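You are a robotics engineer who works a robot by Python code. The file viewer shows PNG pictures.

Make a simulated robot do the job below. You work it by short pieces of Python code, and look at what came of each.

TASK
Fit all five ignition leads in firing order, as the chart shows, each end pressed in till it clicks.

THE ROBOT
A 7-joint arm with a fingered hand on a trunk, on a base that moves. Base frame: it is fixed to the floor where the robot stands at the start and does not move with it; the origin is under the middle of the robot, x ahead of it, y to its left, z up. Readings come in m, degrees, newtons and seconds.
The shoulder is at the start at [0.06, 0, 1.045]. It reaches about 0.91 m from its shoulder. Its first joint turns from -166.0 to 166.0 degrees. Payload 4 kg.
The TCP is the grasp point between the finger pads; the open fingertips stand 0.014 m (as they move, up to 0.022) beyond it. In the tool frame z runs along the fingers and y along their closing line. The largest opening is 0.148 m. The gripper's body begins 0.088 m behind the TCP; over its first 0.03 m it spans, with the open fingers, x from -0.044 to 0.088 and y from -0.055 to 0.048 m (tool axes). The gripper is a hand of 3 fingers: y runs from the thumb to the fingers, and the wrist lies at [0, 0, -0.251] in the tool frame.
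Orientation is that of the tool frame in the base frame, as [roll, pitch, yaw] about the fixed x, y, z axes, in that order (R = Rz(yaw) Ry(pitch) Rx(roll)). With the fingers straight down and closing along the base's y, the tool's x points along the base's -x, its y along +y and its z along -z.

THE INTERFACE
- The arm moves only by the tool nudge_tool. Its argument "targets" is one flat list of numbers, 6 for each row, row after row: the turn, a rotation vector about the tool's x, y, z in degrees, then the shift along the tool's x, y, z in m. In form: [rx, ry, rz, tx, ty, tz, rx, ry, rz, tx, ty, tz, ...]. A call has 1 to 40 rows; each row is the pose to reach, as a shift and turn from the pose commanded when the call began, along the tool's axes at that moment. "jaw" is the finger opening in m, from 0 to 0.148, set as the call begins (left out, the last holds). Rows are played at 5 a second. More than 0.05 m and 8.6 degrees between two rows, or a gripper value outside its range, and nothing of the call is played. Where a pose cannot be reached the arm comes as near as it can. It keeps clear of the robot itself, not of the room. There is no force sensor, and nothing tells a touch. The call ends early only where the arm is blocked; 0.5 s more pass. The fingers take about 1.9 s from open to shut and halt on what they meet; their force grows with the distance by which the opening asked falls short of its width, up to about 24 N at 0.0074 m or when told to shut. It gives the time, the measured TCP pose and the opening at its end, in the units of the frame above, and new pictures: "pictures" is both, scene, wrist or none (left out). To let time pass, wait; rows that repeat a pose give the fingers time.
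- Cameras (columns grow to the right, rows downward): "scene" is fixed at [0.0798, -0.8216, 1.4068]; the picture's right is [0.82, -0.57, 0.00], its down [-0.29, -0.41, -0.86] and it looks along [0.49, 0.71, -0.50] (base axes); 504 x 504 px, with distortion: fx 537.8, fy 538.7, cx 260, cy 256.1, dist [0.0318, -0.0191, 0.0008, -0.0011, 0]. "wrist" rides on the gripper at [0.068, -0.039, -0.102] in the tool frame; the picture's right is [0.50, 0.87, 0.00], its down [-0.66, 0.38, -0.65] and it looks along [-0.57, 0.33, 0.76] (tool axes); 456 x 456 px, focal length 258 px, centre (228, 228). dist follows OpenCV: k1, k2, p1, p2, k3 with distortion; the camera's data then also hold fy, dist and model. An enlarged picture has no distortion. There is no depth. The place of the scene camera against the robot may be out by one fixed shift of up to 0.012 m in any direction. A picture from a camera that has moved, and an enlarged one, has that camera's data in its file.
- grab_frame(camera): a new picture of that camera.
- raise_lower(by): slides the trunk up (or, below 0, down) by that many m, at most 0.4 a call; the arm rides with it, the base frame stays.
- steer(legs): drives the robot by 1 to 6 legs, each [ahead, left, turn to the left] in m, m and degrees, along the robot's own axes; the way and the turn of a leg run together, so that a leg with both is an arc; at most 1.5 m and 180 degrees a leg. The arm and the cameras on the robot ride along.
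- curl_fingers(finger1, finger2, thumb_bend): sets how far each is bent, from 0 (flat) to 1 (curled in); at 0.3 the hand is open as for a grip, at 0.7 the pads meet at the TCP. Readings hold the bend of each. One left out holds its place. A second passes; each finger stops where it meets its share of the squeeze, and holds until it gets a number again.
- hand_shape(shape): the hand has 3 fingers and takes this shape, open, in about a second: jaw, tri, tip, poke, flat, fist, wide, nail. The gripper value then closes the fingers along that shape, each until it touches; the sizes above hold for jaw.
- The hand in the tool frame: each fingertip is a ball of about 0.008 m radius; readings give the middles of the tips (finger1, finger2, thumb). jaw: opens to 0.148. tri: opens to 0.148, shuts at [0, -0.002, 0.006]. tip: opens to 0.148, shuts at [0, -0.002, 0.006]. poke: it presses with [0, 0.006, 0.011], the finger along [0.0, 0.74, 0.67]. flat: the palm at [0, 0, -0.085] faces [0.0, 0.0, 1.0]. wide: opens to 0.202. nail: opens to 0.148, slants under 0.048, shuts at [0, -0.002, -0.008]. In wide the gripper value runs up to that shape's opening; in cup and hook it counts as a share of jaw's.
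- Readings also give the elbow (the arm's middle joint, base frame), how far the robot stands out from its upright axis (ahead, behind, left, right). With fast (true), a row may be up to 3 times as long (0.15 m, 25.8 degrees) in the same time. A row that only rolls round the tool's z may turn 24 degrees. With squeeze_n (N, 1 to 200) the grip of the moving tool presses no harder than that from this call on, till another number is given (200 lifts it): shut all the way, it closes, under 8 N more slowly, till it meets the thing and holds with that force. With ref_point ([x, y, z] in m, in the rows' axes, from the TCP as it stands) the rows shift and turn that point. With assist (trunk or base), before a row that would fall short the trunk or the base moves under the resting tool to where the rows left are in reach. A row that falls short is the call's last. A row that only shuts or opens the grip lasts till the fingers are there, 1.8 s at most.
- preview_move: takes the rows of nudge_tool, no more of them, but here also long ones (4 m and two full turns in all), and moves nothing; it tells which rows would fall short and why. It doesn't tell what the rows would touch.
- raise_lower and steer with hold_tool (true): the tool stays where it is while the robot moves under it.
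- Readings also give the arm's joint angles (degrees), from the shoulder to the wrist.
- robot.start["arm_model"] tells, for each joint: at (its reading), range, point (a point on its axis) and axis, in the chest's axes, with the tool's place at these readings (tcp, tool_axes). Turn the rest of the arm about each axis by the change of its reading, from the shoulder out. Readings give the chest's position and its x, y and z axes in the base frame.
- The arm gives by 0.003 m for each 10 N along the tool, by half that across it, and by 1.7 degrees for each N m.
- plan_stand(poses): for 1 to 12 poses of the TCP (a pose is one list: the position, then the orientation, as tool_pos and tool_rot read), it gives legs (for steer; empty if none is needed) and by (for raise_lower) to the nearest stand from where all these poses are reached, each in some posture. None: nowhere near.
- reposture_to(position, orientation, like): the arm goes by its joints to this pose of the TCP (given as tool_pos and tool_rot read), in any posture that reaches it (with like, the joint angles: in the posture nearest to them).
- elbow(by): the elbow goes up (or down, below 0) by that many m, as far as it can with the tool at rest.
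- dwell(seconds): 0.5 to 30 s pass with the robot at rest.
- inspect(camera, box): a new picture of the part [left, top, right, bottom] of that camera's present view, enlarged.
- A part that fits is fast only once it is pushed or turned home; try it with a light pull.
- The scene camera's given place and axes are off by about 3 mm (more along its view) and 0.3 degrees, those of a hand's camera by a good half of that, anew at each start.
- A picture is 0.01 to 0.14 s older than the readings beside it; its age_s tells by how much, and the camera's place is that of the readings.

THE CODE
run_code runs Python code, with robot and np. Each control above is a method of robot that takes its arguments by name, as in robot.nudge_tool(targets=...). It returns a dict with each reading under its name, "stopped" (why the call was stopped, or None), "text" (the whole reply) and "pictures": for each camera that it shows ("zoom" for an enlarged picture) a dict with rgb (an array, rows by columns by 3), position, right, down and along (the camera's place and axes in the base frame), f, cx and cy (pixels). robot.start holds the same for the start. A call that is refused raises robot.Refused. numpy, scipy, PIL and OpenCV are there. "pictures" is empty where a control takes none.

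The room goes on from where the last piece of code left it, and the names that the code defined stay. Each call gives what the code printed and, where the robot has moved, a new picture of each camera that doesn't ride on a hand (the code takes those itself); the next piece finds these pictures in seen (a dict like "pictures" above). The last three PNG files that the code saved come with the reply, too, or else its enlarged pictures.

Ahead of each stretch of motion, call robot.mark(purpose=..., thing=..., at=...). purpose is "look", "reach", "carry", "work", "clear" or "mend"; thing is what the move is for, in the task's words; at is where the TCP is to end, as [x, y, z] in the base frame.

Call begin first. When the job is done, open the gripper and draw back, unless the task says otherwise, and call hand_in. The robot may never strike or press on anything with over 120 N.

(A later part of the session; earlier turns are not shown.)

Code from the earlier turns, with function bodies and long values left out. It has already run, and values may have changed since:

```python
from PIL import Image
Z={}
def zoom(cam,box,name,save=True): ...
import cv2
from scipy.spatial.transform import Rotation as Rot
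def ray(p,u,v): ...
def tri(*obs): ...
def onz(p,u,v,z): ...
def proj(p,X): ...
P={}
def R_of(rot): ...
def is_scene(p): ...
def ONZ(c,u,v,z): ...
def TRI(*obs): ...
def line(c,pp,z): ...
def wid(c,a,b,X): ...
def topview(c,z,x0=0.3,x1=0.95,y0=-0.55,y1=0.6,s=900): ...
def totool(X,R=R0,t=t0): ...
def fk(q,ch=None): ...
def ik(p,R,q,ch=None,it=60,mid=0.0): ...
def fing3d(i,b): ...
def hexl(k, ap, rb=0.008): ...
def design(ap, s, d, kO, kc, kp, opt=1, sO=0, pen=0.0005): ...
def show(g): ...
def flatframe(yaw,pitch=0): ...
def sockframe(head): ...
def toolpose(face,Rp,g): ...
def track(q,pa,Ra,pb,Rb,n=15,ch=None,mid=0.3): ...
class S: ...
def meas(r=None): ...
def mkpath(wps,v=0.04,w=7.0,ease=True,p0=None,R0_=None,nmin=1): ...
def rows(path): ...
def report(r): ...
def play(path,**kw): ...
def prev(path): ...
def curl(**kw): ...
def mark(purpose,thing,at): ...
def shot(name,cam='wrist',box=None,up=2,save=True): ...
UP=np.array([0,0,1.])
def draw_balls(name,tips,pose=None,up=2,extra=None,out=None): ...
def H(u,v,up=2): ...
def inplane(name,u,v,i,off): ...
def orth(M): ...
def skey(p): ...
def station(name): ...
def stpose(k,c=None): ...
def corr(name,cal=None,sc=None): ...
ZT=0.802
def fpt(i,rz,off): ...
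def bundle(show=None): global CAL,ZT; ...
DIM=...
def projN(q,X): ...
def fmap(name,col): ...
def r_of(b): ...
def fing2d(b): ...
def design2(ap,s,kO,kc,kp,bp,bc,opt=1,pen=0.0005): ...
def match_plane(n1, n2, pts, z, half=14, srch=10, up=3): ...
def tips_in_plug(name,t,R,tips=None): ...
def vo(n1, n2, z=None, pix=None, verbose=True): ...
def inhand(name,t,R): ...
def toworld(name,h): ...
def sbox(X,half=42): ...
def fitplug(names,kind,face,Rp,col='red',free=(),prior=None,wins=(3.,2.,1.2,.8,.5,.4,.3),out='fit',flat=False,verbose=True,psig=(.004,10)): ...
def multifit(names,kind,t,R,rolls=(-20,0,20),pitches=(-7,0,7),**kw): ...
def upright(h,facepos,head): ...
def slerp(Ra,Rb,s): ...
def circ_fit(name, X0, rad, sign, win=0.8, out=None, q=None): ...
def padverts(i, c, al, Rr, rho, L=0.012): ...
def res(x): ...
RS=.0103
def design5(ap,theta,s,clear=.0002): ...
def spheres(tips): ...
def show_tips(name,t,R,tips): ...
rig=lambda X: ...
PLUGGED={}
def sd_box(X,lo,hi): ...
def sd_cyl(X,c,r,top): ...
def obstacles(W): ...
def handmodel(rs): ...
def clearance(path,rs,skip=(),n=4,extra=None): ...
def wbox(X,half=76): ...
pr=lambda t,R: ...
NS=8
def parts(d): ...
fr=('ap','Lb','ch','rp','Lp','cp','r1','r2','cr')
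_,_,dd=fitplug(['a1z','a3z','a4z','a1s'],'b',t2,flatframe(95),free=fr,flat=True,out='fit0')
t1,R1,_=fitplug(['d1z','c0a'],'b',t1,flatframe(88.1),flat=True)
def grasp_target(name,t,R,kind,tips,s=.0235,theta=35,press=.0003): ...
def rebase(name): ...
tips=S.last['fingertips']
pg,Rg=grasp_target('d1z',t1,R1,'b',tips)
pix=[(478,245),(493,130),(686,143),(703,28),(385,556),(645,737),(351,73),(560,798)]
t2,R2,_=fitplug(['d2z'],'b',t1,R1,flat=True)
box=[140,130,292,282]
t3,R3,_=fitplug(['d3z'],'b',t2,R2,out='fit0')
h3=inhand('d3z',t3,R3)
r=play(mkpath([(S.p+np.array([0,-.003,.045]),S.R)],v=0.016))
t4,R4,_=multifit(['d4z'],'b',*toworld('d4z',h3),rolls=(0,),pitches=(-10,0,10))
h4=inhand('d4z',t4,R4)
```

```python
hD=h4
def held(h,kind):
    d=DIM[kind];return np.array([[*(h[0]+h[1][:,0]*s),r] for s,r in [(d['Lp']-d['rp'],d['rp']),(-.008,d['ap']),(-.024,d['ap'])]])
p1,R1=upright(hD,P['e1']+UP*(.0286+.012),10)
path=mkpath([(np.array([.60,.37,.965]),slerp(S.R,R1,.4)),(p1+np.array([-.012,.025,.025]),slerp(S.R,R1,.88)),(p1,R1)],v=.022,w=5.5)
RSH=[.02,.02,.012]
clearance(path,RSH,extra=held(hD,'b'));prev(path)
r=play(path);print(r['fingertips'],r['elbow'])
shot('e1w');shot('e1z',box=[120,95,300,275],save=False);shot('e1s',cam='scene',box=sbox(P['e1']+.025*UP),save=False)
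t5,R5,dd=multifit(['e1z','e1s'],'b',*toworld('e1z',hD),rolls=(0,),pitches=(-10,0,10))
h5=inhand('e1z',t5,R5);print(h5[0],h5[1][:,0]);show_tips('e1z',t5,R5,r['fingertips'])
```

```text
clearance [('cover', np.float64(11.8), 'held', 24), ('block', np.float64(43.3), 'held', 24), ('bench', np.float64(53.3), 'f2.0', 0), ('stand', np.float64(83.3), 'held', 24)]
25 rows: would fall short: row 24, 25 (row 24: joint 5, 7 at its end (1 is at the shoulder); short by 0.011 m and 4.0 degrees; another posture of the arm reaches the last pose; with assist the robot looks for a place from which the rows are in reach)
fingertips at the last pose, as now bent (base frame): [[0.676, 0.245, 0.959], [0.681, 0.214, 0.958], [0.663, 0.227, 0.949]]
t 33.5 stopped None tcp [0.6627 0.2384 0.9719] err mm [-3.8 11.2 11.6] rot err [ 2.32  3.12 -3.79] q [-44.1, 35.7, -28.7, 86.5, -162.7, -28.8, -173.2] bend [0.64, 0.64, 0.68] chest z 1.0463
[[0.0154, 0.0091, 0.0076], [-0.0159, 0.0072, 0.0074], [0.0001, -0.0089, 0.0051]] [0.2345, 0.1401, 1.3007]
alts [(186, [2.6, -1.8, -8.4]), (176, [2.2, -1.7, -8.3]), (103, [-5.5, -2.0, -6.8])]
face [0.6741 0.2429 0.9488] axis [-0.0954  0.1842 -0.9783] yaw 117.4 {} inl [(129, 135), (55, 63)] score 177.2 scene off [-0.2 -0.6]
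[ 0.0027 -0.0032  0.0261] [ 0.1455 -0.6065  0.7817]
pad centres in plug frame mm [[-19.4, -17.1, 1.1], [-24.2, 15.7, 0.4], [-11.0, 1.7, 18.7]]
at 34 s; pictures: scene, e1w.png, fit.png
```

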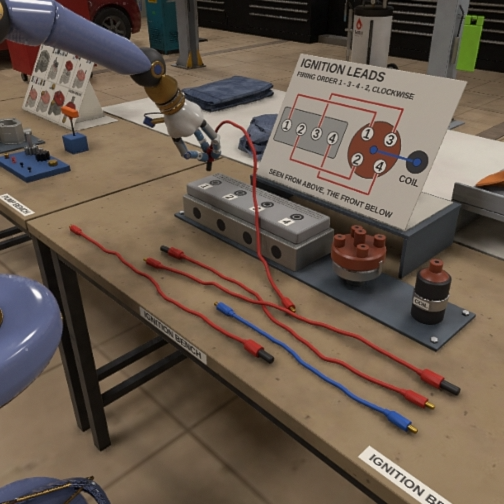

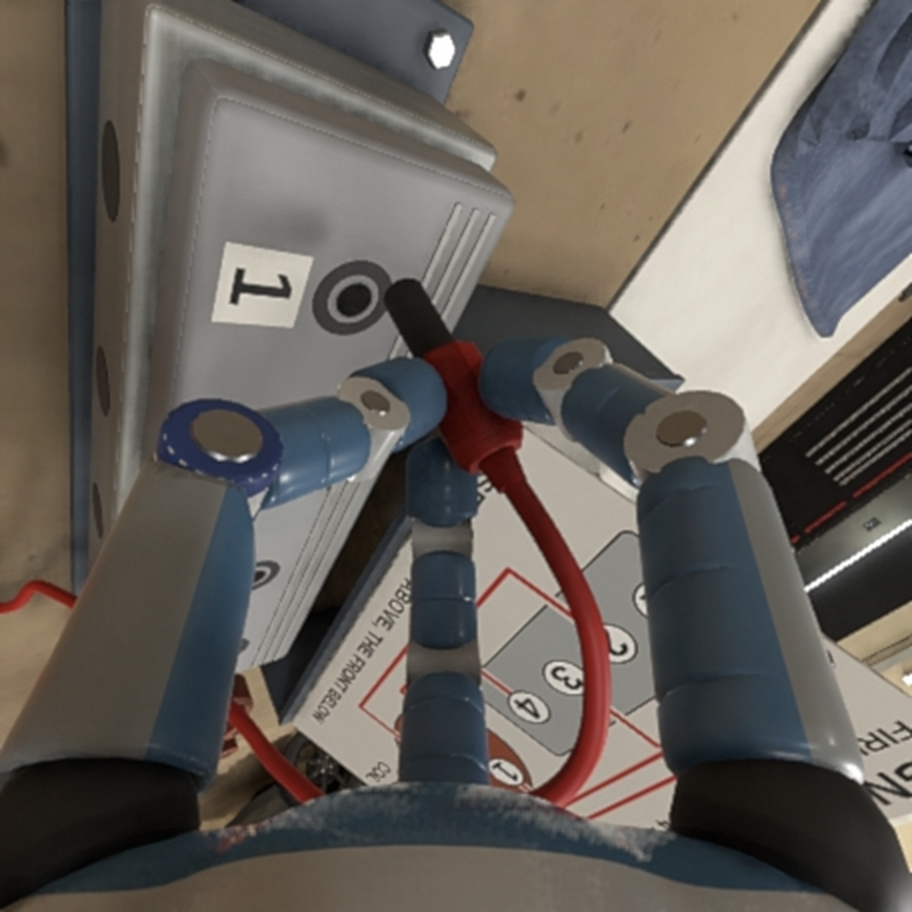

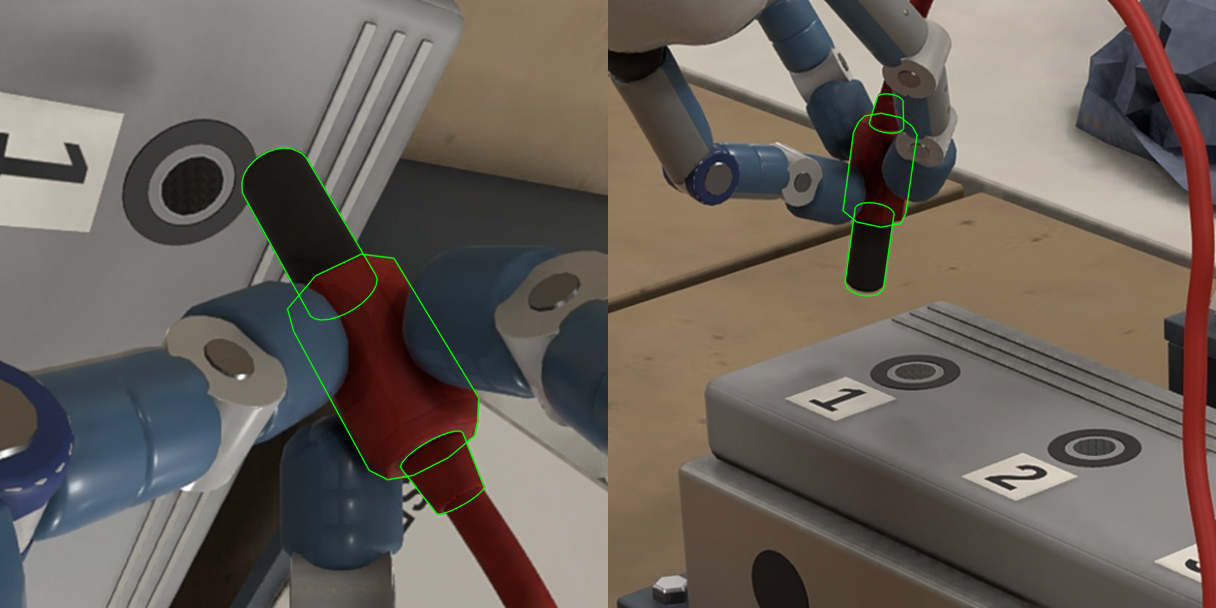

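```python
print(S.last['text'])
print(robot.preview_move(targets=[0,0,0,0,0,0])['text']);p,R=meas();print([p+R@np.array(f) for f in S.last['fingertips']])
rebase('e1z');hD=h5
for hd in (10,0,-10,-20,-30,25):
    pa,Ra=upright(hD,P['e1']+UP*(.0286+.006),hd);pb,_=upright(hD,P['e1']-UP*.004,hd)
    print(hd,end=' ');r=robot.preview_move(targets=rows(mkpath([(pa,Ra),(pb,Ra)],v=.012,w=5)));print(r['text'].split('\n')[0], np.round(ik(pb,Ra,S.last['joint angles'],mid=.3)[0]))
```

```text
t: 33.5
tool_pos: [0.6627, 0.2384, 0.9719]
tool_rot: [146.5, -2.7, 96.2]
opening: 0.0095
shape: fingers
bend: [0.64, 0.64, 0.68]
fingertips: [[0.0154, 0.0091, 0.0076], [-0.0159, 0.0072, 0.0074], [0.0001, -0.0089, 0.0051]]
joint angles: [-44.1, 35.7, -28.7, 86.5, -162.7, -28.8, -173.2]
elbow: [0.2345, 0.1401, 1.3007]
out of reach, approached as far as the arm can: row 24 (row 24: joint 5, 7 at its end (1 is at the shoulder); short by 0.011 m and 4.0 degrees)
joints allow a turn about the tool's z of: [360.0, 0.0]
trunk travel left (down, up): [-0.48, 0.11]
robot x, y, heading: [0.0009, 0.0009, 0.0]
stands out: [0.69, 0.285, 0.325, 0.261]
chest position: [-0.0005, 0.0002, 1.0463]
chest axes: [[1.0, 0.0001, 0.0], [-0.0001, 1.0, -0.0004], [0.0, 0.0004, 1.0]]
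every row is in reach
fingertips at the last pose, as now bent (base frame): [[0.673, 0.255, 0.971], [0.675, 0.223, 0.967], [0.659, 0.237, 0.962]]
[array([0.6727, 0.255 , 0.9713]), array([0.6744, 0.2238, 0.969 ]), array([0.6581, 0.2384, 0.9627])]
10 would fall short: row 1, 2, 3, 4, 5, 6, 7, 8, 9 (row 1: joint 5, 7 at its end (1 is at the shoulder); short by 0.003 m and 2.0 degrees; another posture of the arm reaches the last pose; with assist the robot looks for a place from which the rows are in reach) [ -38.   37.  -19.   95. -164.  -12. -172.]
0 would fall short: row 2, 3, 4, 5, 6, 7, 8 (row 2: joint 5, 7 at its end (1 is at the shoulder); short by 0.009 m and 5.0 degrees; another posture of the arm reaches the last pose; with assist the robot looks for a place from which the rows are in reach) [ -52.   42.  -36.   93. -164.  -16. -172.]
-10 every row is in reach [ -62.   51.  -51.   89. -153.  -24. -171.]
-20 every row is in reach [ -68.   61.  -64.   83. -143.  -36. -164.]
-30 every row is in reach [ -69.   72.  -77.   75. -133.  -50. -156.]
25 would fall short: row 2, 3, 4, 5, 6, 7, 8, 9, 10, 11, 12 (row 2: joint 5, 7 at its end (1 is at the shoulder); short by 0.007 m and 7.0 degrees; another posture of the arm reaches the last pose; with assist the robot looks for a place from which the rows are in reach) [ -12.   36.    9.   95. -164.  -12. -172.]
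at 34 s; pictures: scene
```

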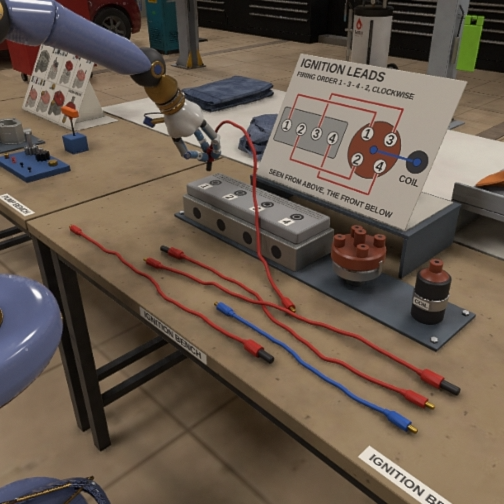

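```python
def safe_play(path,**kw):
    r=robot.preview_move(targets=rows(path))
    if not r['text'].startswith('every row'): raise Exception(r['text'])
    return play(path,**kw)
HEAD=-22
pa,Ra=upright(hD,P['e1']+UP*(.0286+.006),HEAD)
path=mkpath([(pa,Ra)],v=.012,w=5);clearance(path,RSH,extra=held(hD,'b'))
r=safe_play(path)
def look_in(tag,h,kind,sock,col='red',hole=None,box=[120,95,300,275],scene=True,pitches=(0,),rolls=(0,)):
    shot(tag+'z',box=box,save=False);names=[tag+'z']
    if scene: shot(tag+'s',cam='scene',box=sbox(P[sock]+.02*UP),save=False);names.append(tag+'s')
    if len(pitches)*len(rolls)>1: t,R,dd=multifit(names,kind,*toworld(tag+'z',h),col=col,rolls=rolls,pitches=pitches)
    else: t,R,dd=fitplug(names,kind,*toworld(tag+'z',h),col=col)
    hn=inhand(tag+'z',t,R);tip=t+R[:,0]*DIM[kind]['Lp']
    print('in hand',np.round(hn[0]*1000,1),hn[1][:,0],'slid',np.round(h[1].T@(hn[0]-h[0])*1000,1),'| tip-socket mm',np.round((tip-P[sock])*1000,1),'face-socket',np.round((t-P[sock])*1000,1),'tilt deg',np.round(np.degrees(R[:2,0]),1))
    return t,R,hn,dd
t6,R6,h6,dd=look_in('e2',hD,'b','e1')
for nm in ('e1z','e2z','e2s'): print(nm,circ_fit(nm,P['e1'],.015,1),circ_fit(nm,P['e1'],.0071,1))
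```

```text
clearance [('cover', np.float64(5.8), 'held', 5), ('block', np.float64(37.3), 'held', 5), ('stand', np.float64(81.5), 'held', 5), ('plate', np.float64(94.3), 'held', 5)]
t 35.3 stopped None tcp [0.6658 0.2323 0.952 ] err mm [ 0.2 -0.5 -1.6] rot err [-0.02  0.11  0.27] q [-64.7, 53.6, -57.1, 79.5, -160.3, -38.5, -152.1] bend [0.64, 0.64, 0.68] chest z 1.0462
face [0.6781 0.2288 0.9295] axis [-0.0277  0.0049 -0.9996] yaw 169.9 {} inl [(125, 134), (76, 80)] score 187.1 scene off [-0.3 -1.4]
in hand [ 2.7 -3.6 26. ] [ 0.1457 -0.6272  0.7651] slid [0.2 0.1 0.4] | tip-socket mm [-1.4 -0.5  4.7] face-socket [-0.6 -0.7 33.2] tilt deg [-1.6  0.3]
e1z (array([143.6717, 138.8924]), array([0.6769, 0.2297, 0.8963]), np.float64(0.014900162222062247), 79) (array([144.2164, 139.5076]), array([0.6772, 0.2295, 0.8963]), np.float64(0.006819303891530427), 90)
e2z (array([191.6553, 107.1887]), array([0.6771, 0.2304, 0.8963]), np.float64(0.014864154150036843), 77) (array([192.2546, 108.1462]), array([0.6774, 0.2301, 0.8963]), np.float64(0.00679956169186464), 66)
e2s (array([254.2645, 296.5539]), array([0.6786, 0.2294, 0.8963]), np.float64(0.015067428530843268), 80) (array([254.2801, 295.9149]), array([0.679 , 0.2299, 0.8963]), np.float64(0.006666288523570532), 90)
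at 35 s; pictures: scene, fit.png
```

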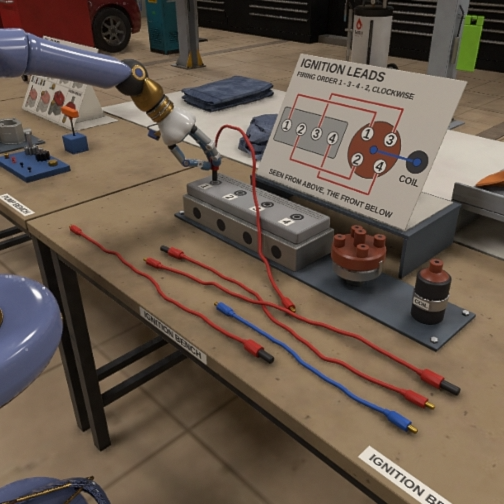

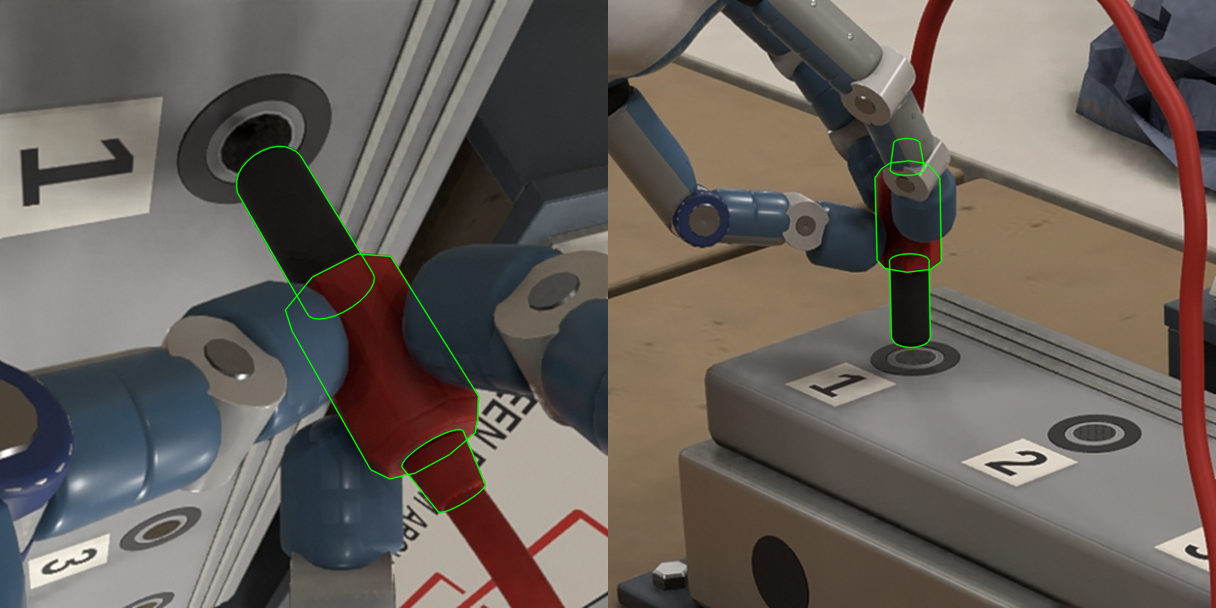

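```python
def rel_offset(tag,t,R,dd,kind,sock,along=None,rad=None,sign=1):
    X=t+R[:,0]*(DIM[kind]['Lp'] if along is None else along);A=[];b=[]
    rad=rad or (.015 if kind=='b' else .004)
    for nm in (tag+'z',tag+'s'):
        q=corr(nm);c=circ_fit(nm,P[sock],rad,sign);Xs=c[1]
        Xc=X+(q['right']*dd['off'][0]+q['down']*dd['off'][1] if is_scene(Z[nm]) else 0)
        d=Xc-q['position'];d/=np.linalg.norm(d);M=np.eye(3)-np.outer(d,d);A.append(M);b.append(M@(Xc-Xs));print(nm,'socket',np.round((Xs-P[sock])*1000,1),round(c[2],5),c[3])
    D,res_,_,_=np.linalg.lstsq(np.vstack(A),np.concatenate(b),rcond=None);print('relative mm',np.round(D*1000,2),'resid',np.round(np.sqrt(res_)*1000,2));return D
D=rel_offset('e2',t6,R6,dd,'b','e1')
```

```text
e2z socket [-1.6  0.9  0. ] 0.01486 77
e2s socket [-0.1 -0.1  0. ] 0.01507 80
relative mm [-1.19  0.08  6.08] resid [0.16]
at 35 s; pictures: none, as the robot has not moved
```

```python
def aligned(t,R,kind,D,gain=1.0):
    # commanded pose that puts the tip on the socket's axis, upright, at the same height
    tip=t+R[:,0]*DIM[kind]['Lp'];ax=np.cross(R[:,0],-UP)*gain;Q=Rot.from_rotvec(ax).as_matrix()
    return tip+Q@(S.p-tip)-np.r_[D[:2],0],Q@S.R
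pa,Ra=aligned(t6,R6,'b',D)
z_top=pa-UP*D[2]   # tip level with the top
mark('work','spark-plug end of lead 1 into cylinder 1',z_top-UP*.0286)
path=[(z_top+UP*d,Ra) for d in (.003,.0005,-.002,-.006,-.011,-.016,-.020,-.022)]
r=safe_play(path);print(r['fingertips'])
t7,R7,h7,dd=look_in('e3',h6,'b','e1')
```

```text
t 37.4 stopped None tcp [0.6659 0.2332 0.9245] err mm [ 0.5  0.2 -0.6] rot err [ 0.11 -0.09  0.13] q [-67.7, 59.1, -61.8, 82.2, -150.6, -34.8, -156.3] bend [0.64, 0.64, 0.69] chest z 1.0462
[[0.0154, 0.0091, 0.0076], [-0.0167, 0.0079, 0.0074], [0.0006, -0.0105, 0.0075]]
face [0.679  0.2295 0.9114] axis [-0.0296 -0.0082 -0.9995] yaw -164.6 {} inl [(80, 87), (37, 44)] score 106.3 scene off [ 0.2 -0. ]
in hand [ 1.4  1.6 19.5] [ 0.1287 -0.6509  0.7482] slid [-8.5  0.   0.1] | tip-socket mm [ -0.5  -0.2 -13.4] face-socket [ 0.3 -0.  15.1] tilt deg [-1.7 -0.5]
at 37 s; pictures: scene, fit.png
```

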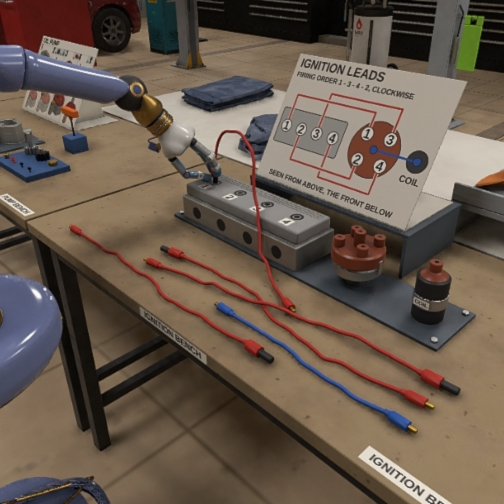

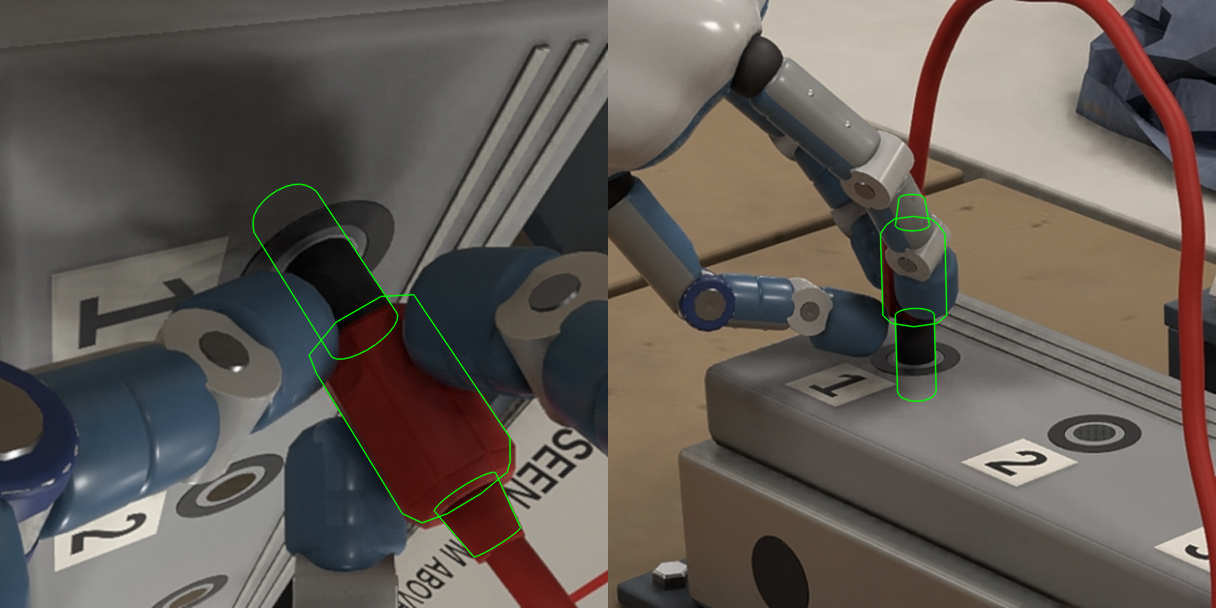

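```python
t7,R7,dd=fitplug(['e3z','e3s'],'b',np.r_[P['e1'][:2],t7[2]+.002],orth(Rot.from_rotvec(np.cross(R7[:,0],-UP)).as_matrix()@R7),out='fit0',psig=(.003,3))
T=show_tips('e3z',t7,R7,S.last['fingertips']);print(t7-P['e1'])
mark('work','spark-plug end of lead 1 into cylinder 1',S.p)
r=curl(finger1=0.61,finger2=0.61)
up=(T[0,0]+T[1,0])/2/1000+.026
r=play(mkpath([(S.p+UP*up,S.R)],v=.006),squeeze_n=200)
shot('e4z',box=[120,95,300,275],save=False);shot('e4s',cam='scene',box=sbox(P['e1']+.02*UP),save=False)
t8,R8,dd=fitplug(['e4z','e4s'],'b',t7,R7);show_tips('e4z',t8,R8,r['fingertips']);print(t8-P['e1'])
```

```text
face [0.6794 0.2292 0.9127] axis [-0.0305 -0.0054 -0.9995] yaw -169.9 {} inl [(99, 107), (45, 54)] score 134.2 scene off [-0.2 -0.4]
pad centres in plug frame mm [[-10.1, -17.2, 1.2], [-14.8, 16.5, 1.6], [2.5, 1.1, 18.6]]
[ 0.0007 -0.0003  0.0164]
t 38.6 stopped None tcp [0.6659 0.2334 0.923 ] err mm [ 0.5  0.4 -2.1] rot err [0.17 0.2  0.28] q [-67.5, 59.2, -61.7, 82.2, -150.6, -34.9, -156.4] bend [0.61, 0.61, 0.69] chest z 1.0462
tips [[0.0209, 0.0125, 0.006], [-0.021, 0.0116, 0.0057], [-0.0001, -0.0104, 0.0061]] opening 0.0156
t 39.7 stopped None tcp [0.6656 0.2343 0.9364] err mm [ 0.2  1.3 -2.3] rot err [0.07 0.22 0.18] q [-67.7, 58.1, -62.4, 81.5, -151.2, -36.4, -156.5] bend [0.61, 0.61, 0.69] chest z 1.0462
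face [0.679  0.2286 0.9121] axis [-0.0305  0.0124 -0.9995] yaw 157.8 {} inl [(114, 126), (63, 73)] score 164.2 scene off [ 0.2 -1.2]
pad centres in plug frame mm [[-24.1, -24.7, 1.5], [-30.9, 19.2, 0.3], [-10.9, 0.6, 19.2]]
[ 0.0002 -0.0009  0.0158]
at 40 s; pictures: scene, fit0.png, fit.png
```

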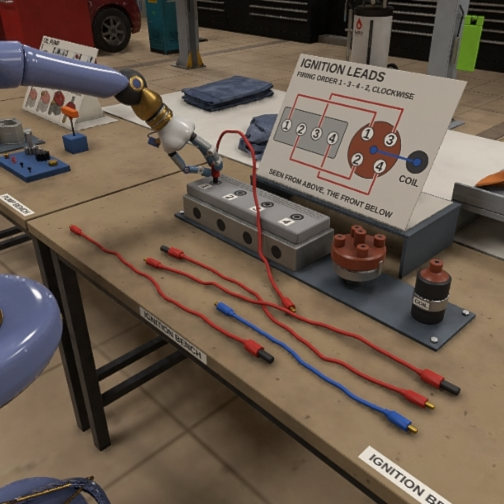

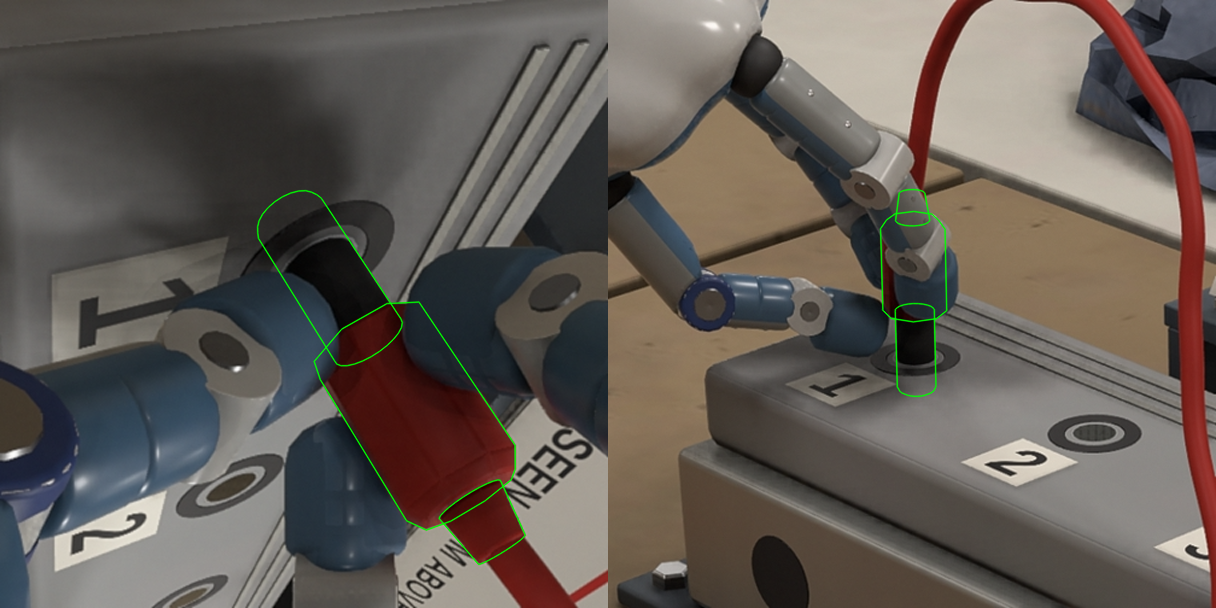

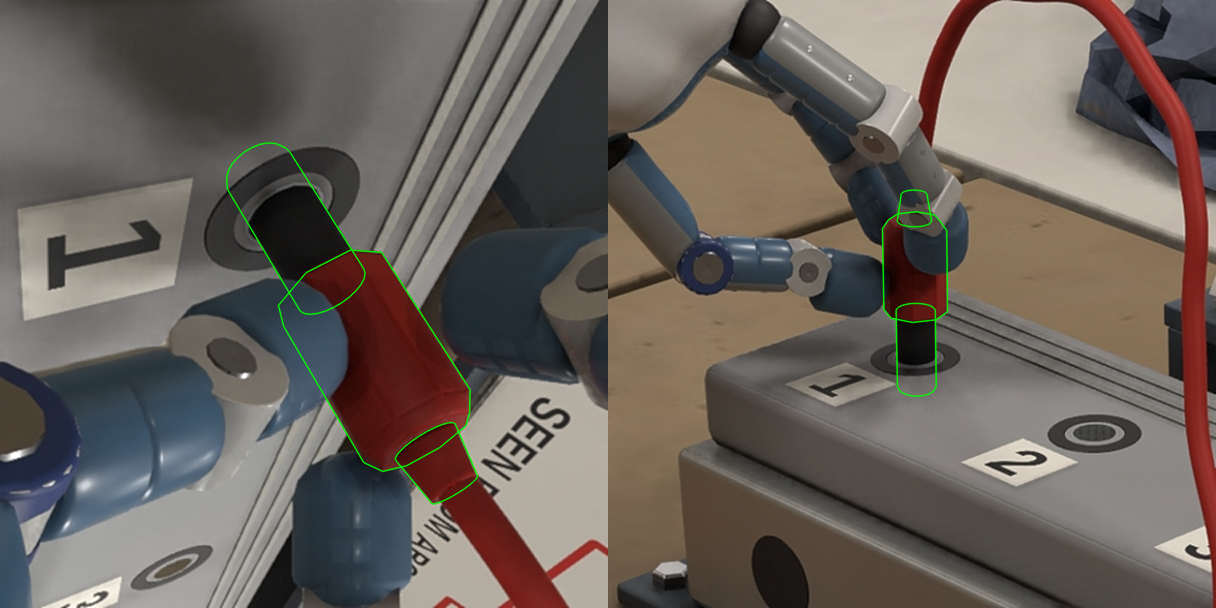

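```python
def stand_grip(face,axis,head,tips,s=.028,k=-.001,theta=36):
    Rp=sockframe(head);Rp=Rot.from_rotvec(np.cross(Rp[:,0],axis)).as_matrix()@Rp
    Rg=Rp@design5(.009,theta,s)['R'];sp=spheres(tips);mid=(sp[0]+sp[1])/2
    return face+Rp@np.array([-s,0,k])-Rg@mid,Rg
hd=np.degrees(np.arctan2(-R8[1,2],-R8[0,2]));print(hd)
ps,Rs_=stpose(station('e4z'))
pg,Rg=stand_grip(t8,-UP,hd,S.last['fingertips'])
def relcmd(name,p,R):
    # command that moves the true pose of this picture to (p,R)
    ps,Rs=stpose(station(name));return S.p+(p-ps),R@Rs.T@S.R
r=safe_play(mkpath([relcmd('e4z',pg,Rg)],v=.006,w=4))
r=curl(finger1=0.8,finger2=0.8)
shot('e5z',box=[120,95,300,275],save=False);shot('e5s',cam='scene',box=sbox(P['e1']+.02*UP),save=False)
t9,R9,dd=fitplug(['e5z','e5s'],'b',t8,R8);show_tips('e5z',t9,R9,r['fingertips']);print(t9-P['e1']);h9=inhand('e5z',t9,R9)
```

```text
-13.654491646406509
t 41.1 stopped None tcp [0.6655 0.231  0.9397] err mm [-0.3 -0.2 -0.2] rot err [ 0.39 -0.02  0.1 ] q [-64.2, 53.5, -58.4, 83.2, -146.7, -35.1, -157.6] bend [0.61, 0.61, 0.69] chest z 1.0462
t 42.2 stopped None tcp [0.6651 0.2313 0.9393] err mm [-0.7  0.1 -0.6] rot err [0.41 0.07 0.2 ] q [-64.1, 53.5, -58.3, 83.1, -146.7, -35.2, -157.7] bend [0.66, 0.66, 0.69] chest z 1.0462
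tips [[0.0155, 0.0067, 0.0046], [-0.0155, 0.0076, 0.0036], [0.0003, -0.0101, 0.0057]] opening 0.0081
face [0.6772 0.2289 0.9132] axis [ 0.0346  0.0117 -0.9993] yaw 18.6 {} inl [(81, 92), (50, 58)] score 125.2 scene off [ 0.4 -0.4]
pad centres in plug frame mm [[-26.4, -16.0, -0.3], [-27.8, 16.0, 1.1], [-13.5, -0.5, 17.6]]
[-0.0015 -0.0006  0.0169]
at 42 s; pictures: scene, fit.png
```

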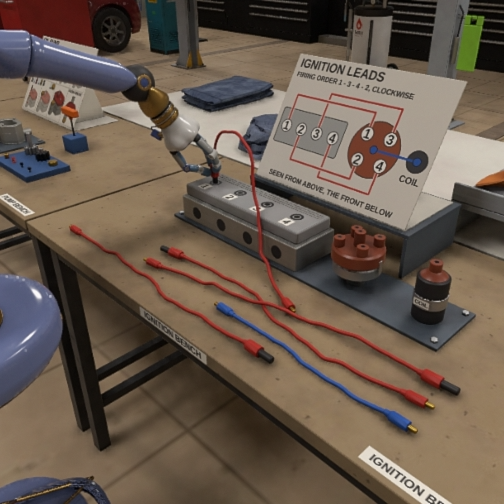

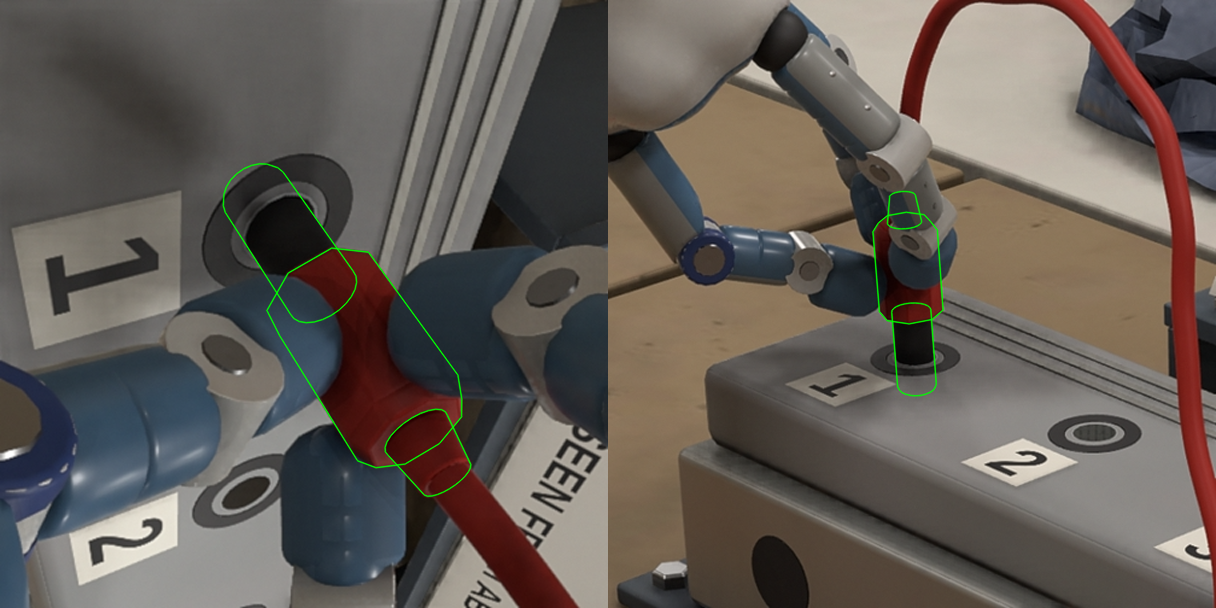

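```python
top=t9-R9[:,0]*.027;sh=np.r_[(P['e1']-top)[:2]*.8,0];print(sh)
p0=S.p+sh
r=safe_play([(p0-UP*d,S.R) for d in (.001,.004,.007,.010,.013)]);print(r['fingertips'])
t10,R10,h10,dd=look_in('e6',h9,'b','e1')
```

```text
[0.002  0.0008 0.    ]
t 43.7 stopped None tcp [0.6668 0.2323 0.9303] err mm [-1.   0.4  3.4] rot err [ 0.25 -0.19  0.1 ] q [-63.8, 54.5, -57.7, 83.1, -146.3, -34.1, -157.5] bend [0.66, 0.66, 0.69] chest z 1.045
[[0.0153, 0.0082, 0.0047], [-0.0152, 0.0086, 0.004], [-0.0007, -0.009, 0.0042]]
face [0.6784 0.229  0.9064] axis [-0.0063 -0.0119 -0.9999] yaw -117.8 {} inl [(73, 79), (42, 47)] score 105.9 scene off [ 0.1 -0.5]
in hand [-0.5 -4.7 26.4] [-0.0164 -0.5939  0.8044] slid [-1.7  0.7 -0. ] | tip-socket mm [ -0.5  -0.9 -18.5] face-socket [-0.3 -0.5 10.1] tilt deg [-0.4 -0.7]
at 44 s; pictures: scene, fit.png
```

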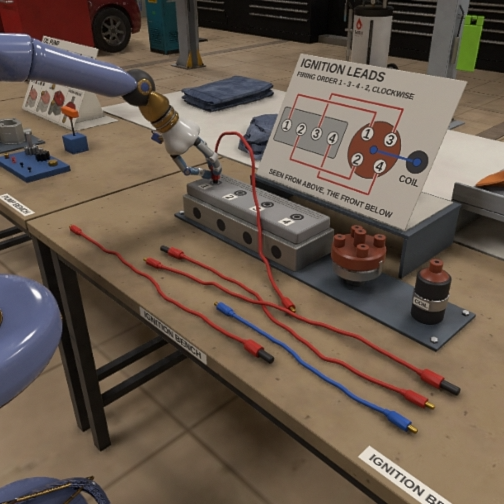

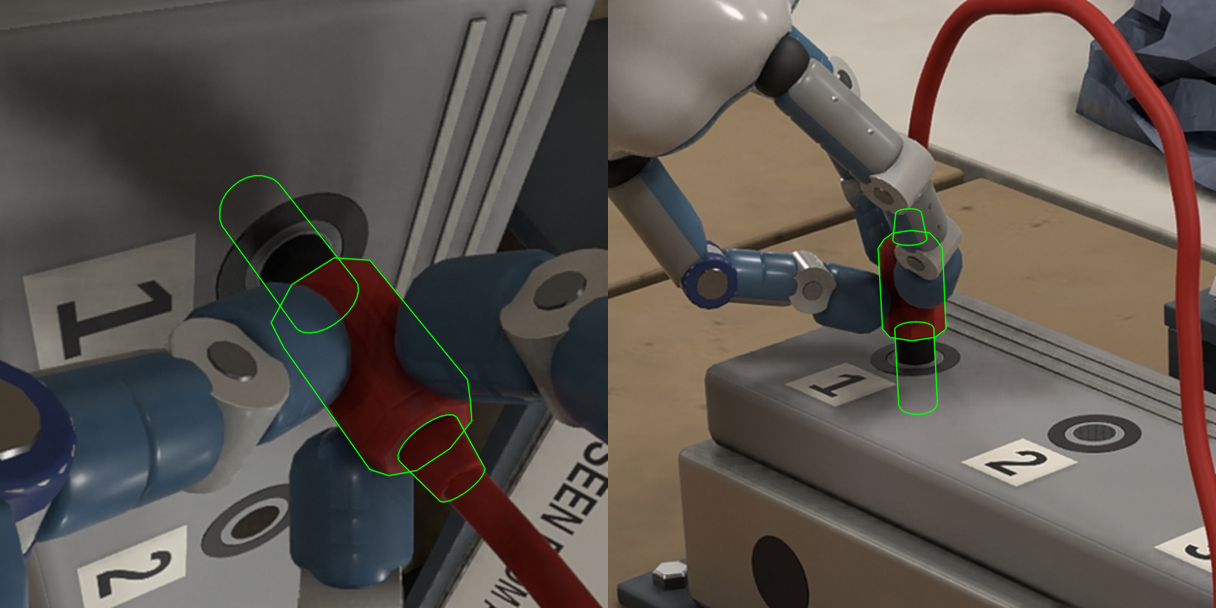

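```python
p0=S.p.copy()
r=safe_play([(p0-UP*d,S.R) for d in (.003,.006,.009,.012)]);print(r['fingertips'])
t11,R11,h11,dd=look_in('e7',h10,'b','e1')
```

```text
t 44.9 stopped None tcp [0.6672 0.2317 0.9173] err mm [-0.6 -0.2  2.4] rot err [ 0.12 -0.27  0.1 ] q [-63.8, 55.1, -57.0, 84.0, -145.9, -32.5, -157.5] bend [0.66, 0.66, 0.69] chest z 1.0449
[[0.015, 0.0087, 0.004], [-0.0152, 0.0086, 0.004], [0.0, -0.008, 0.0043]]
face [0.6782 0.2286 0.8947] axis [ 0.0105 -0.0073 -0.9999] yaw -34.6 {} inl [(66, 68), (24, 34)] score 80.0 scene off [-0.1 -1.7]
in hand [ 0.1 -3.8 25.7] [-0.0074 -0.5832  0.8123] slid [-1.2 -0.5 -0.3] | tip-socket mm [ -0.2  -1.2 -30.2] face-socket [-0.5 -0.9 -1.6] tilt deg [ 0.6 -0.4]
at 45 s; pictures: scene, fit.png
```

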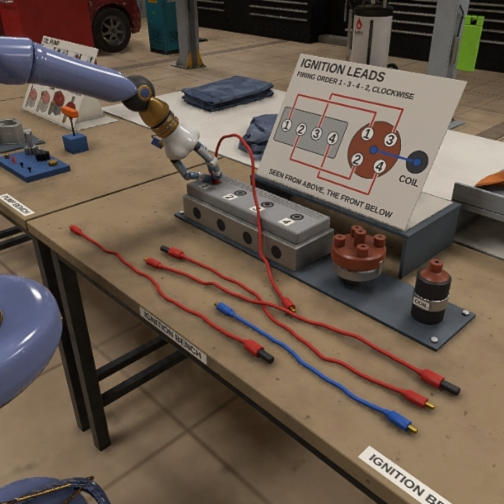

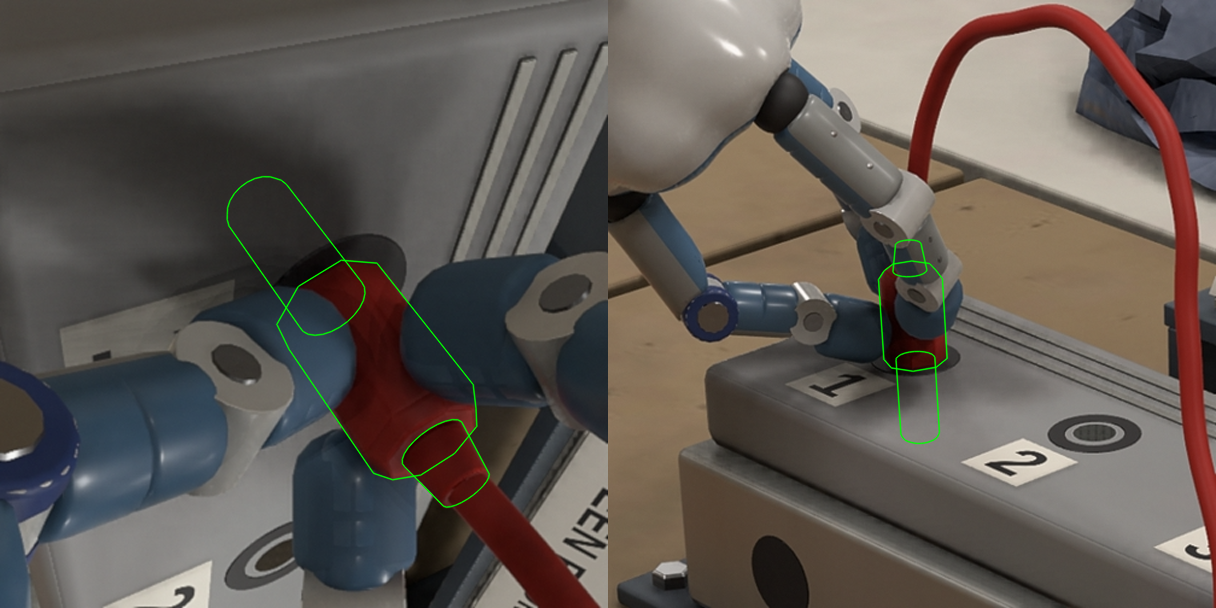

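```python
def scene_face(tag,sock,kind,t,R,col='red',out=None):
    shot(tag,cam='scene',box=sbox(P[sock]+.02*UP),save=False)
    pr=lambda t,R:np.r_[(t-P[sock])[:2]/.0003,R[:2,0]/np.radians(1)]
    t2,R2,dd=fitplug([tag],kind,t,R,col=col,prior=pr,wins=(2,1.5,1,.6),out=out,verbose=False);print(tag,'scene face height mm %.2f'%((t2[2]-P[sock][2])*1000),'score %.0f'%dd['score']);return t2,R2
def crop(name,X,half=55,up=3):
    u=np.round(proj(corr(name),X)).astype(int);return cv2.resize(Z[name]['rgb'][u[1]-half:u[1]+half,u[0]-half:u[0]+half],None,fx=up,fy=up,interpolation=cv2.INTER_CUBIC)
t_=np.r_[P['e1'][:2],P['e1'][2]]
scene_face('e7f','e1','b',t_,R11)
p0=S.p.copy()
r=safe_play([(p0-UP*.003,S.R)]);scene_face('e8f','e1','b',t_,R11)
r=safe_play([(p0+UP*.002,S.R),(p0+UP*.0062,S.R)]);scene_face('e9f','e1','b',t_,R11);print(r['fingertips'])
Image.fromarray(np.hstack([crop(n,P['e1']+.012*UP) for n in ('e7f','e8f','e9f')])).save('cmp.png')
```

```text
e7f scene face height mm 0.34 score 27
t 45.4 stopped None tcp [0.6677 0.2319 0.9176] err mm [-0.1 -0.   5.7] rot err [ 0.27 -0.51  0.1 ] q [-63.8, 55.2, -56.9, 84.1, -145.8, -32.2, -157.5] bend [0.66, 0.66, 0.69] chest z 1.0456
e8f scene face height mm 0.22 score 26
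t 46.1 stopped None tcp [0.6669 0.2327 0.9195] err mm [-0.9  0.8 -1.6] rot err [0.32 0.1  0.2 ] q [-63.7, 54.9, -57.0, 83.8, -146.0, -33.0, -157.6] bend [0.66, 0.66, 0.69] chest z 1.0451
e9f scene face height mm 0.14 score 27
[[0.015, 0.0079, 0.0035], [-0.0147, 0.0087, 0.0039], [0.0002, -0.0095, 0.0053]]
at 46 s; pictures: scene, cmp.png
```

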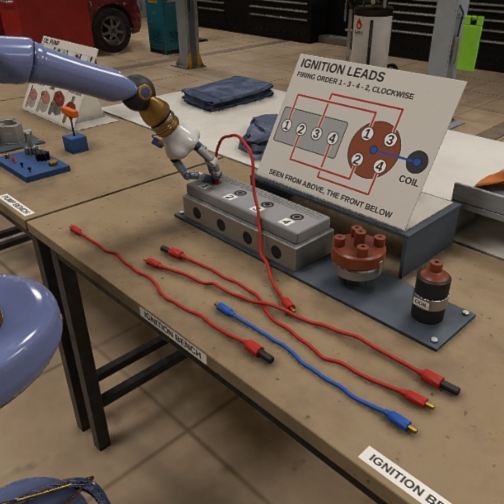

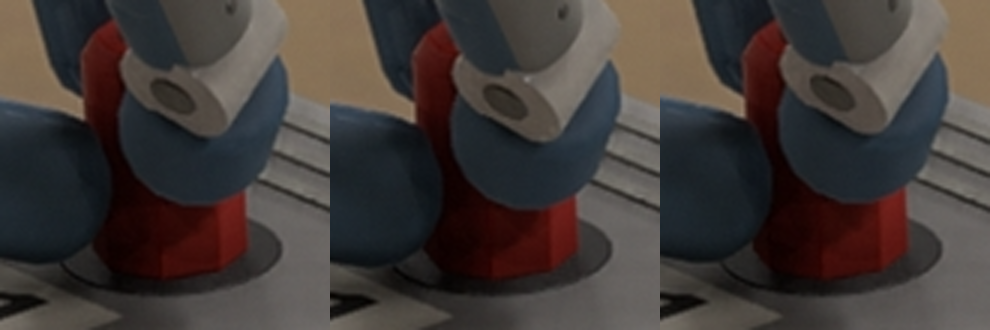

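```python
PLUGGED['e1']='b'
back=-S.R[:,2];kdir=np.r_[back[:2],0];kdir/=np.linalg.norm(kdir)
pe=S.p+kdir*.055+UP*.05
mark('clear','spark-plug end of lead 1',pe)
r=curl(finger1=0.613,finger2=0.613)
r=safe_play(mkpath([(S.p+kdir*.015+UP*.008,S.R),(pe,S.R)],v=.025),squeeze_n=10)
shot('f1');shot('f1s',cam='scene',box=[170,110,390,330])
```

```text
t 47.3 stopped None tcp [0.6654 0.2328 0.9193] err mm [-2.4  0.9 -1.8] rot err [0.22 0.12 0.1 ] q [-63.7, 54.9, -57.0, 83.9, -146.0, -33.0, -157.6] bend [0.62, 0.62, 0.69] chest z 1.0454
tips [[0.0213, 0.0114, 0.0032], [-0.0205, 0.0126, 0.0014], [-0.0007, -0.0086, 0.004]] opening 0.0146
t 48.6 stopped None tcp [0.6129 0.2438 0.9699] err mm [-1.5 -1.5 -1.2] rot err [ 0.37 -0.12  0.1 ] q [-75.2, 47.8, -64.1, 92.0, -150.1, -35.5, -154.5] bend [0.61, 0.61, 0.68] chest z 1.0454
at 49 s; pictures: scene, f1.png, f1s.png
```

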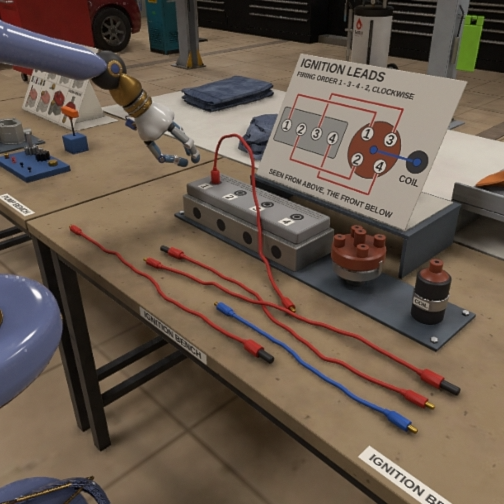

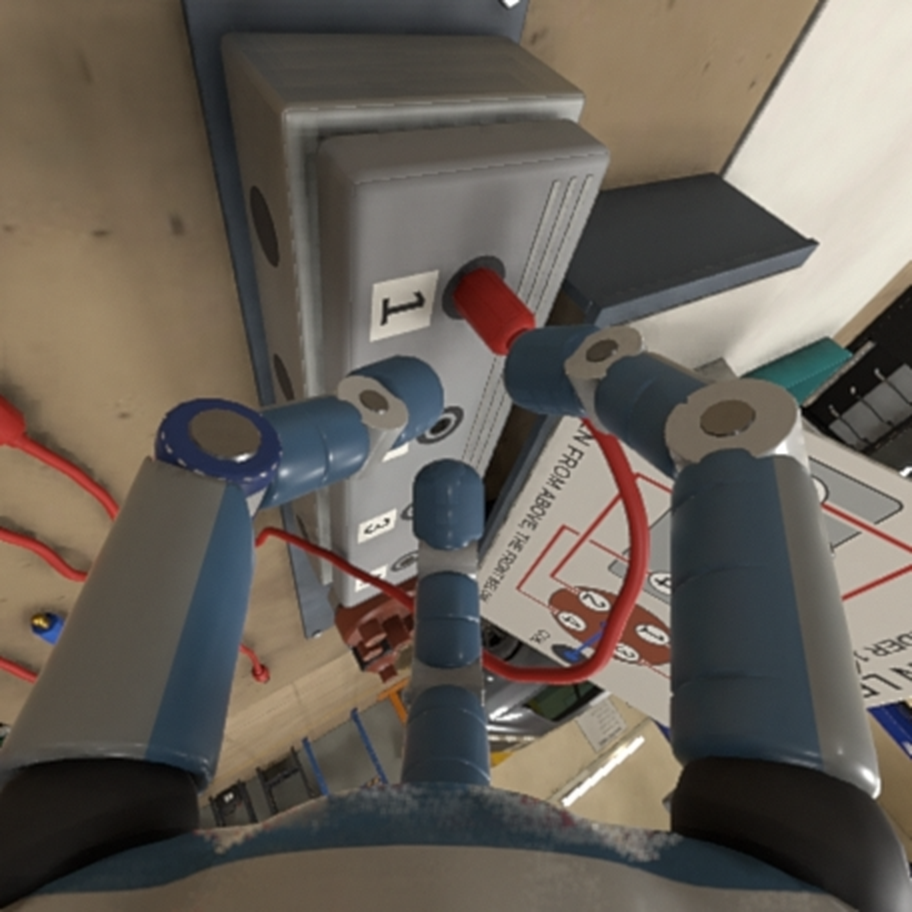

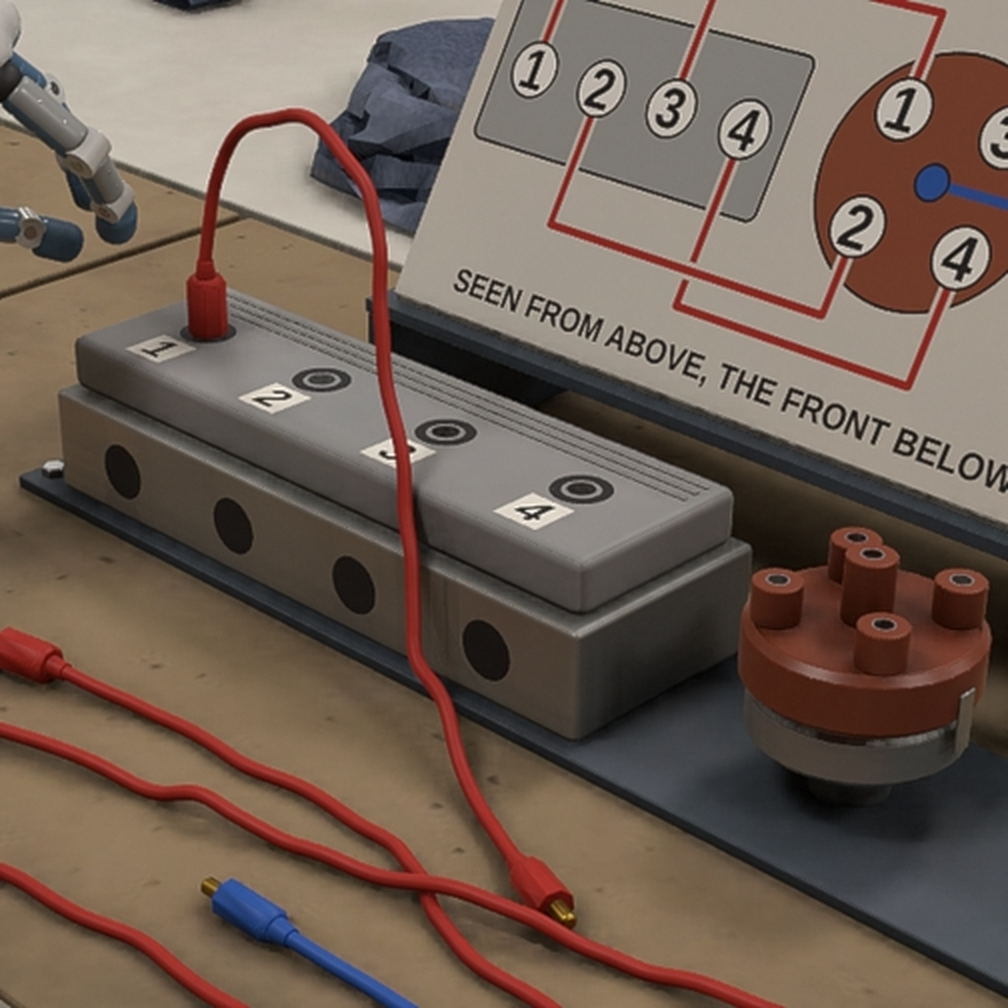

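```python
shot('f2s',cam='scene',box=[245,265,329,349])
tG,RG,_=fitplug(['f2s'],'g',ONZ('f1s',*H(557,903),ZT+.008),flatframe(-100),flat=True,psig=(.01,20),wins=(4,3,2,1.5,1,.8,.6),out='fit0')
for uv in [(380,877),(430,882),(470,892),(500,903),(530,920),(560,937),(600,957),(650,975)]:
    X=ONZ('f1s',*H(*uv),ZT+.0036);print(uv,X,np.round(RG.T@(X-tG)*1000,1))
def curve3d(n1,pts1,n2,pts2):
    q2=corr(n2);pts2=np.array([H(*p) for p in pts2]);dense=np.concatenate([np.linspace(a,b,30) for a,b in zip(pts2[:-1],pts2[1:])]);out=[]
    for p in pts1:
        c,d=ray(corr(n1),*H(*p));s=np.linspace(.6,1.5,1800);X=c+s[:,None]*d;X=X[(X-q2['position'])@q2['along']>.03]
        D=np.linalg.norm(projN(q2,X)[:,None]-dense[None],axis=2).min(1);j=D.argmin();out.append(X[j]);print(p,np.round(rig(X[j]),3),round(D[j],1))
    return np.array(out)
cD=curve3d('f1s',[(213,190),(238,130),(295,115),(345,160),(375,220),(382,300),(390,400),(407,500),(415,650)],'f1',[(590,425),(620,465),(638,520),(632,590),(605,655),(580,673),(520,675),(485,662),(410,602),(340,563),(268,533),(255,545)])
```

```text
face [ 0.5911 -0.189   0.8077] axis [-0.1917 -0.9814  0.0102] yaw -101.1 {} inl [(49, 70)] score 46.3 scene off [0. 0.]
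(380, 877) [ 0.5482 -0.1242  0.8033] [-55.4 -54.6  -3.6]
(430, 882) [ 0.5632 -0.1392  0.8033] [-43.6 -36.9  -3.8]
(470, 892) [ 0.5727 -0.1545  0.8033] [-30.3 -24.7  -4. ]
(500, 903) [ 0.5783 -0.1679  0.8033] [-18.3 -16.7  -4.1]
(530, 920) [ 0.5813 -0.1844  0.8033] [ -2.7 -10.6  -4.3]
(560, 937) [ 0.5842 -0.2006  0.8033] [12.6 -4.6 -4.5]
(600, 957) [ 0.5891 -0.2203  0.8033] [31.   4.  -4.7]
(650, 975) [ 0.598  -0.2407  0.8033] [49.4 16.7 -5. ]
(213, 190) [0.003 0.259 0.975] 0.3
(238, 130) [0.001 0.235 1.012] 0.3
(295, 115) [-0.006  0.183  1.033] 0.2
(345, 160) [-0.015  0.14   1.023] 0.2
(375, 220) [-0.024  0.11   1.004] 0.2
(382, 300) [-0.033  0.097  0.971] 0.6
(390, 400) [-0.046  0.078  0.931] 0.4
(407, 500) [-0.06   0.053  0.893] 0.6
(415, 650) [-0.088  0.02   0.838] 0.7
at 49 s; pictures: f2s.png, fit0.png
```

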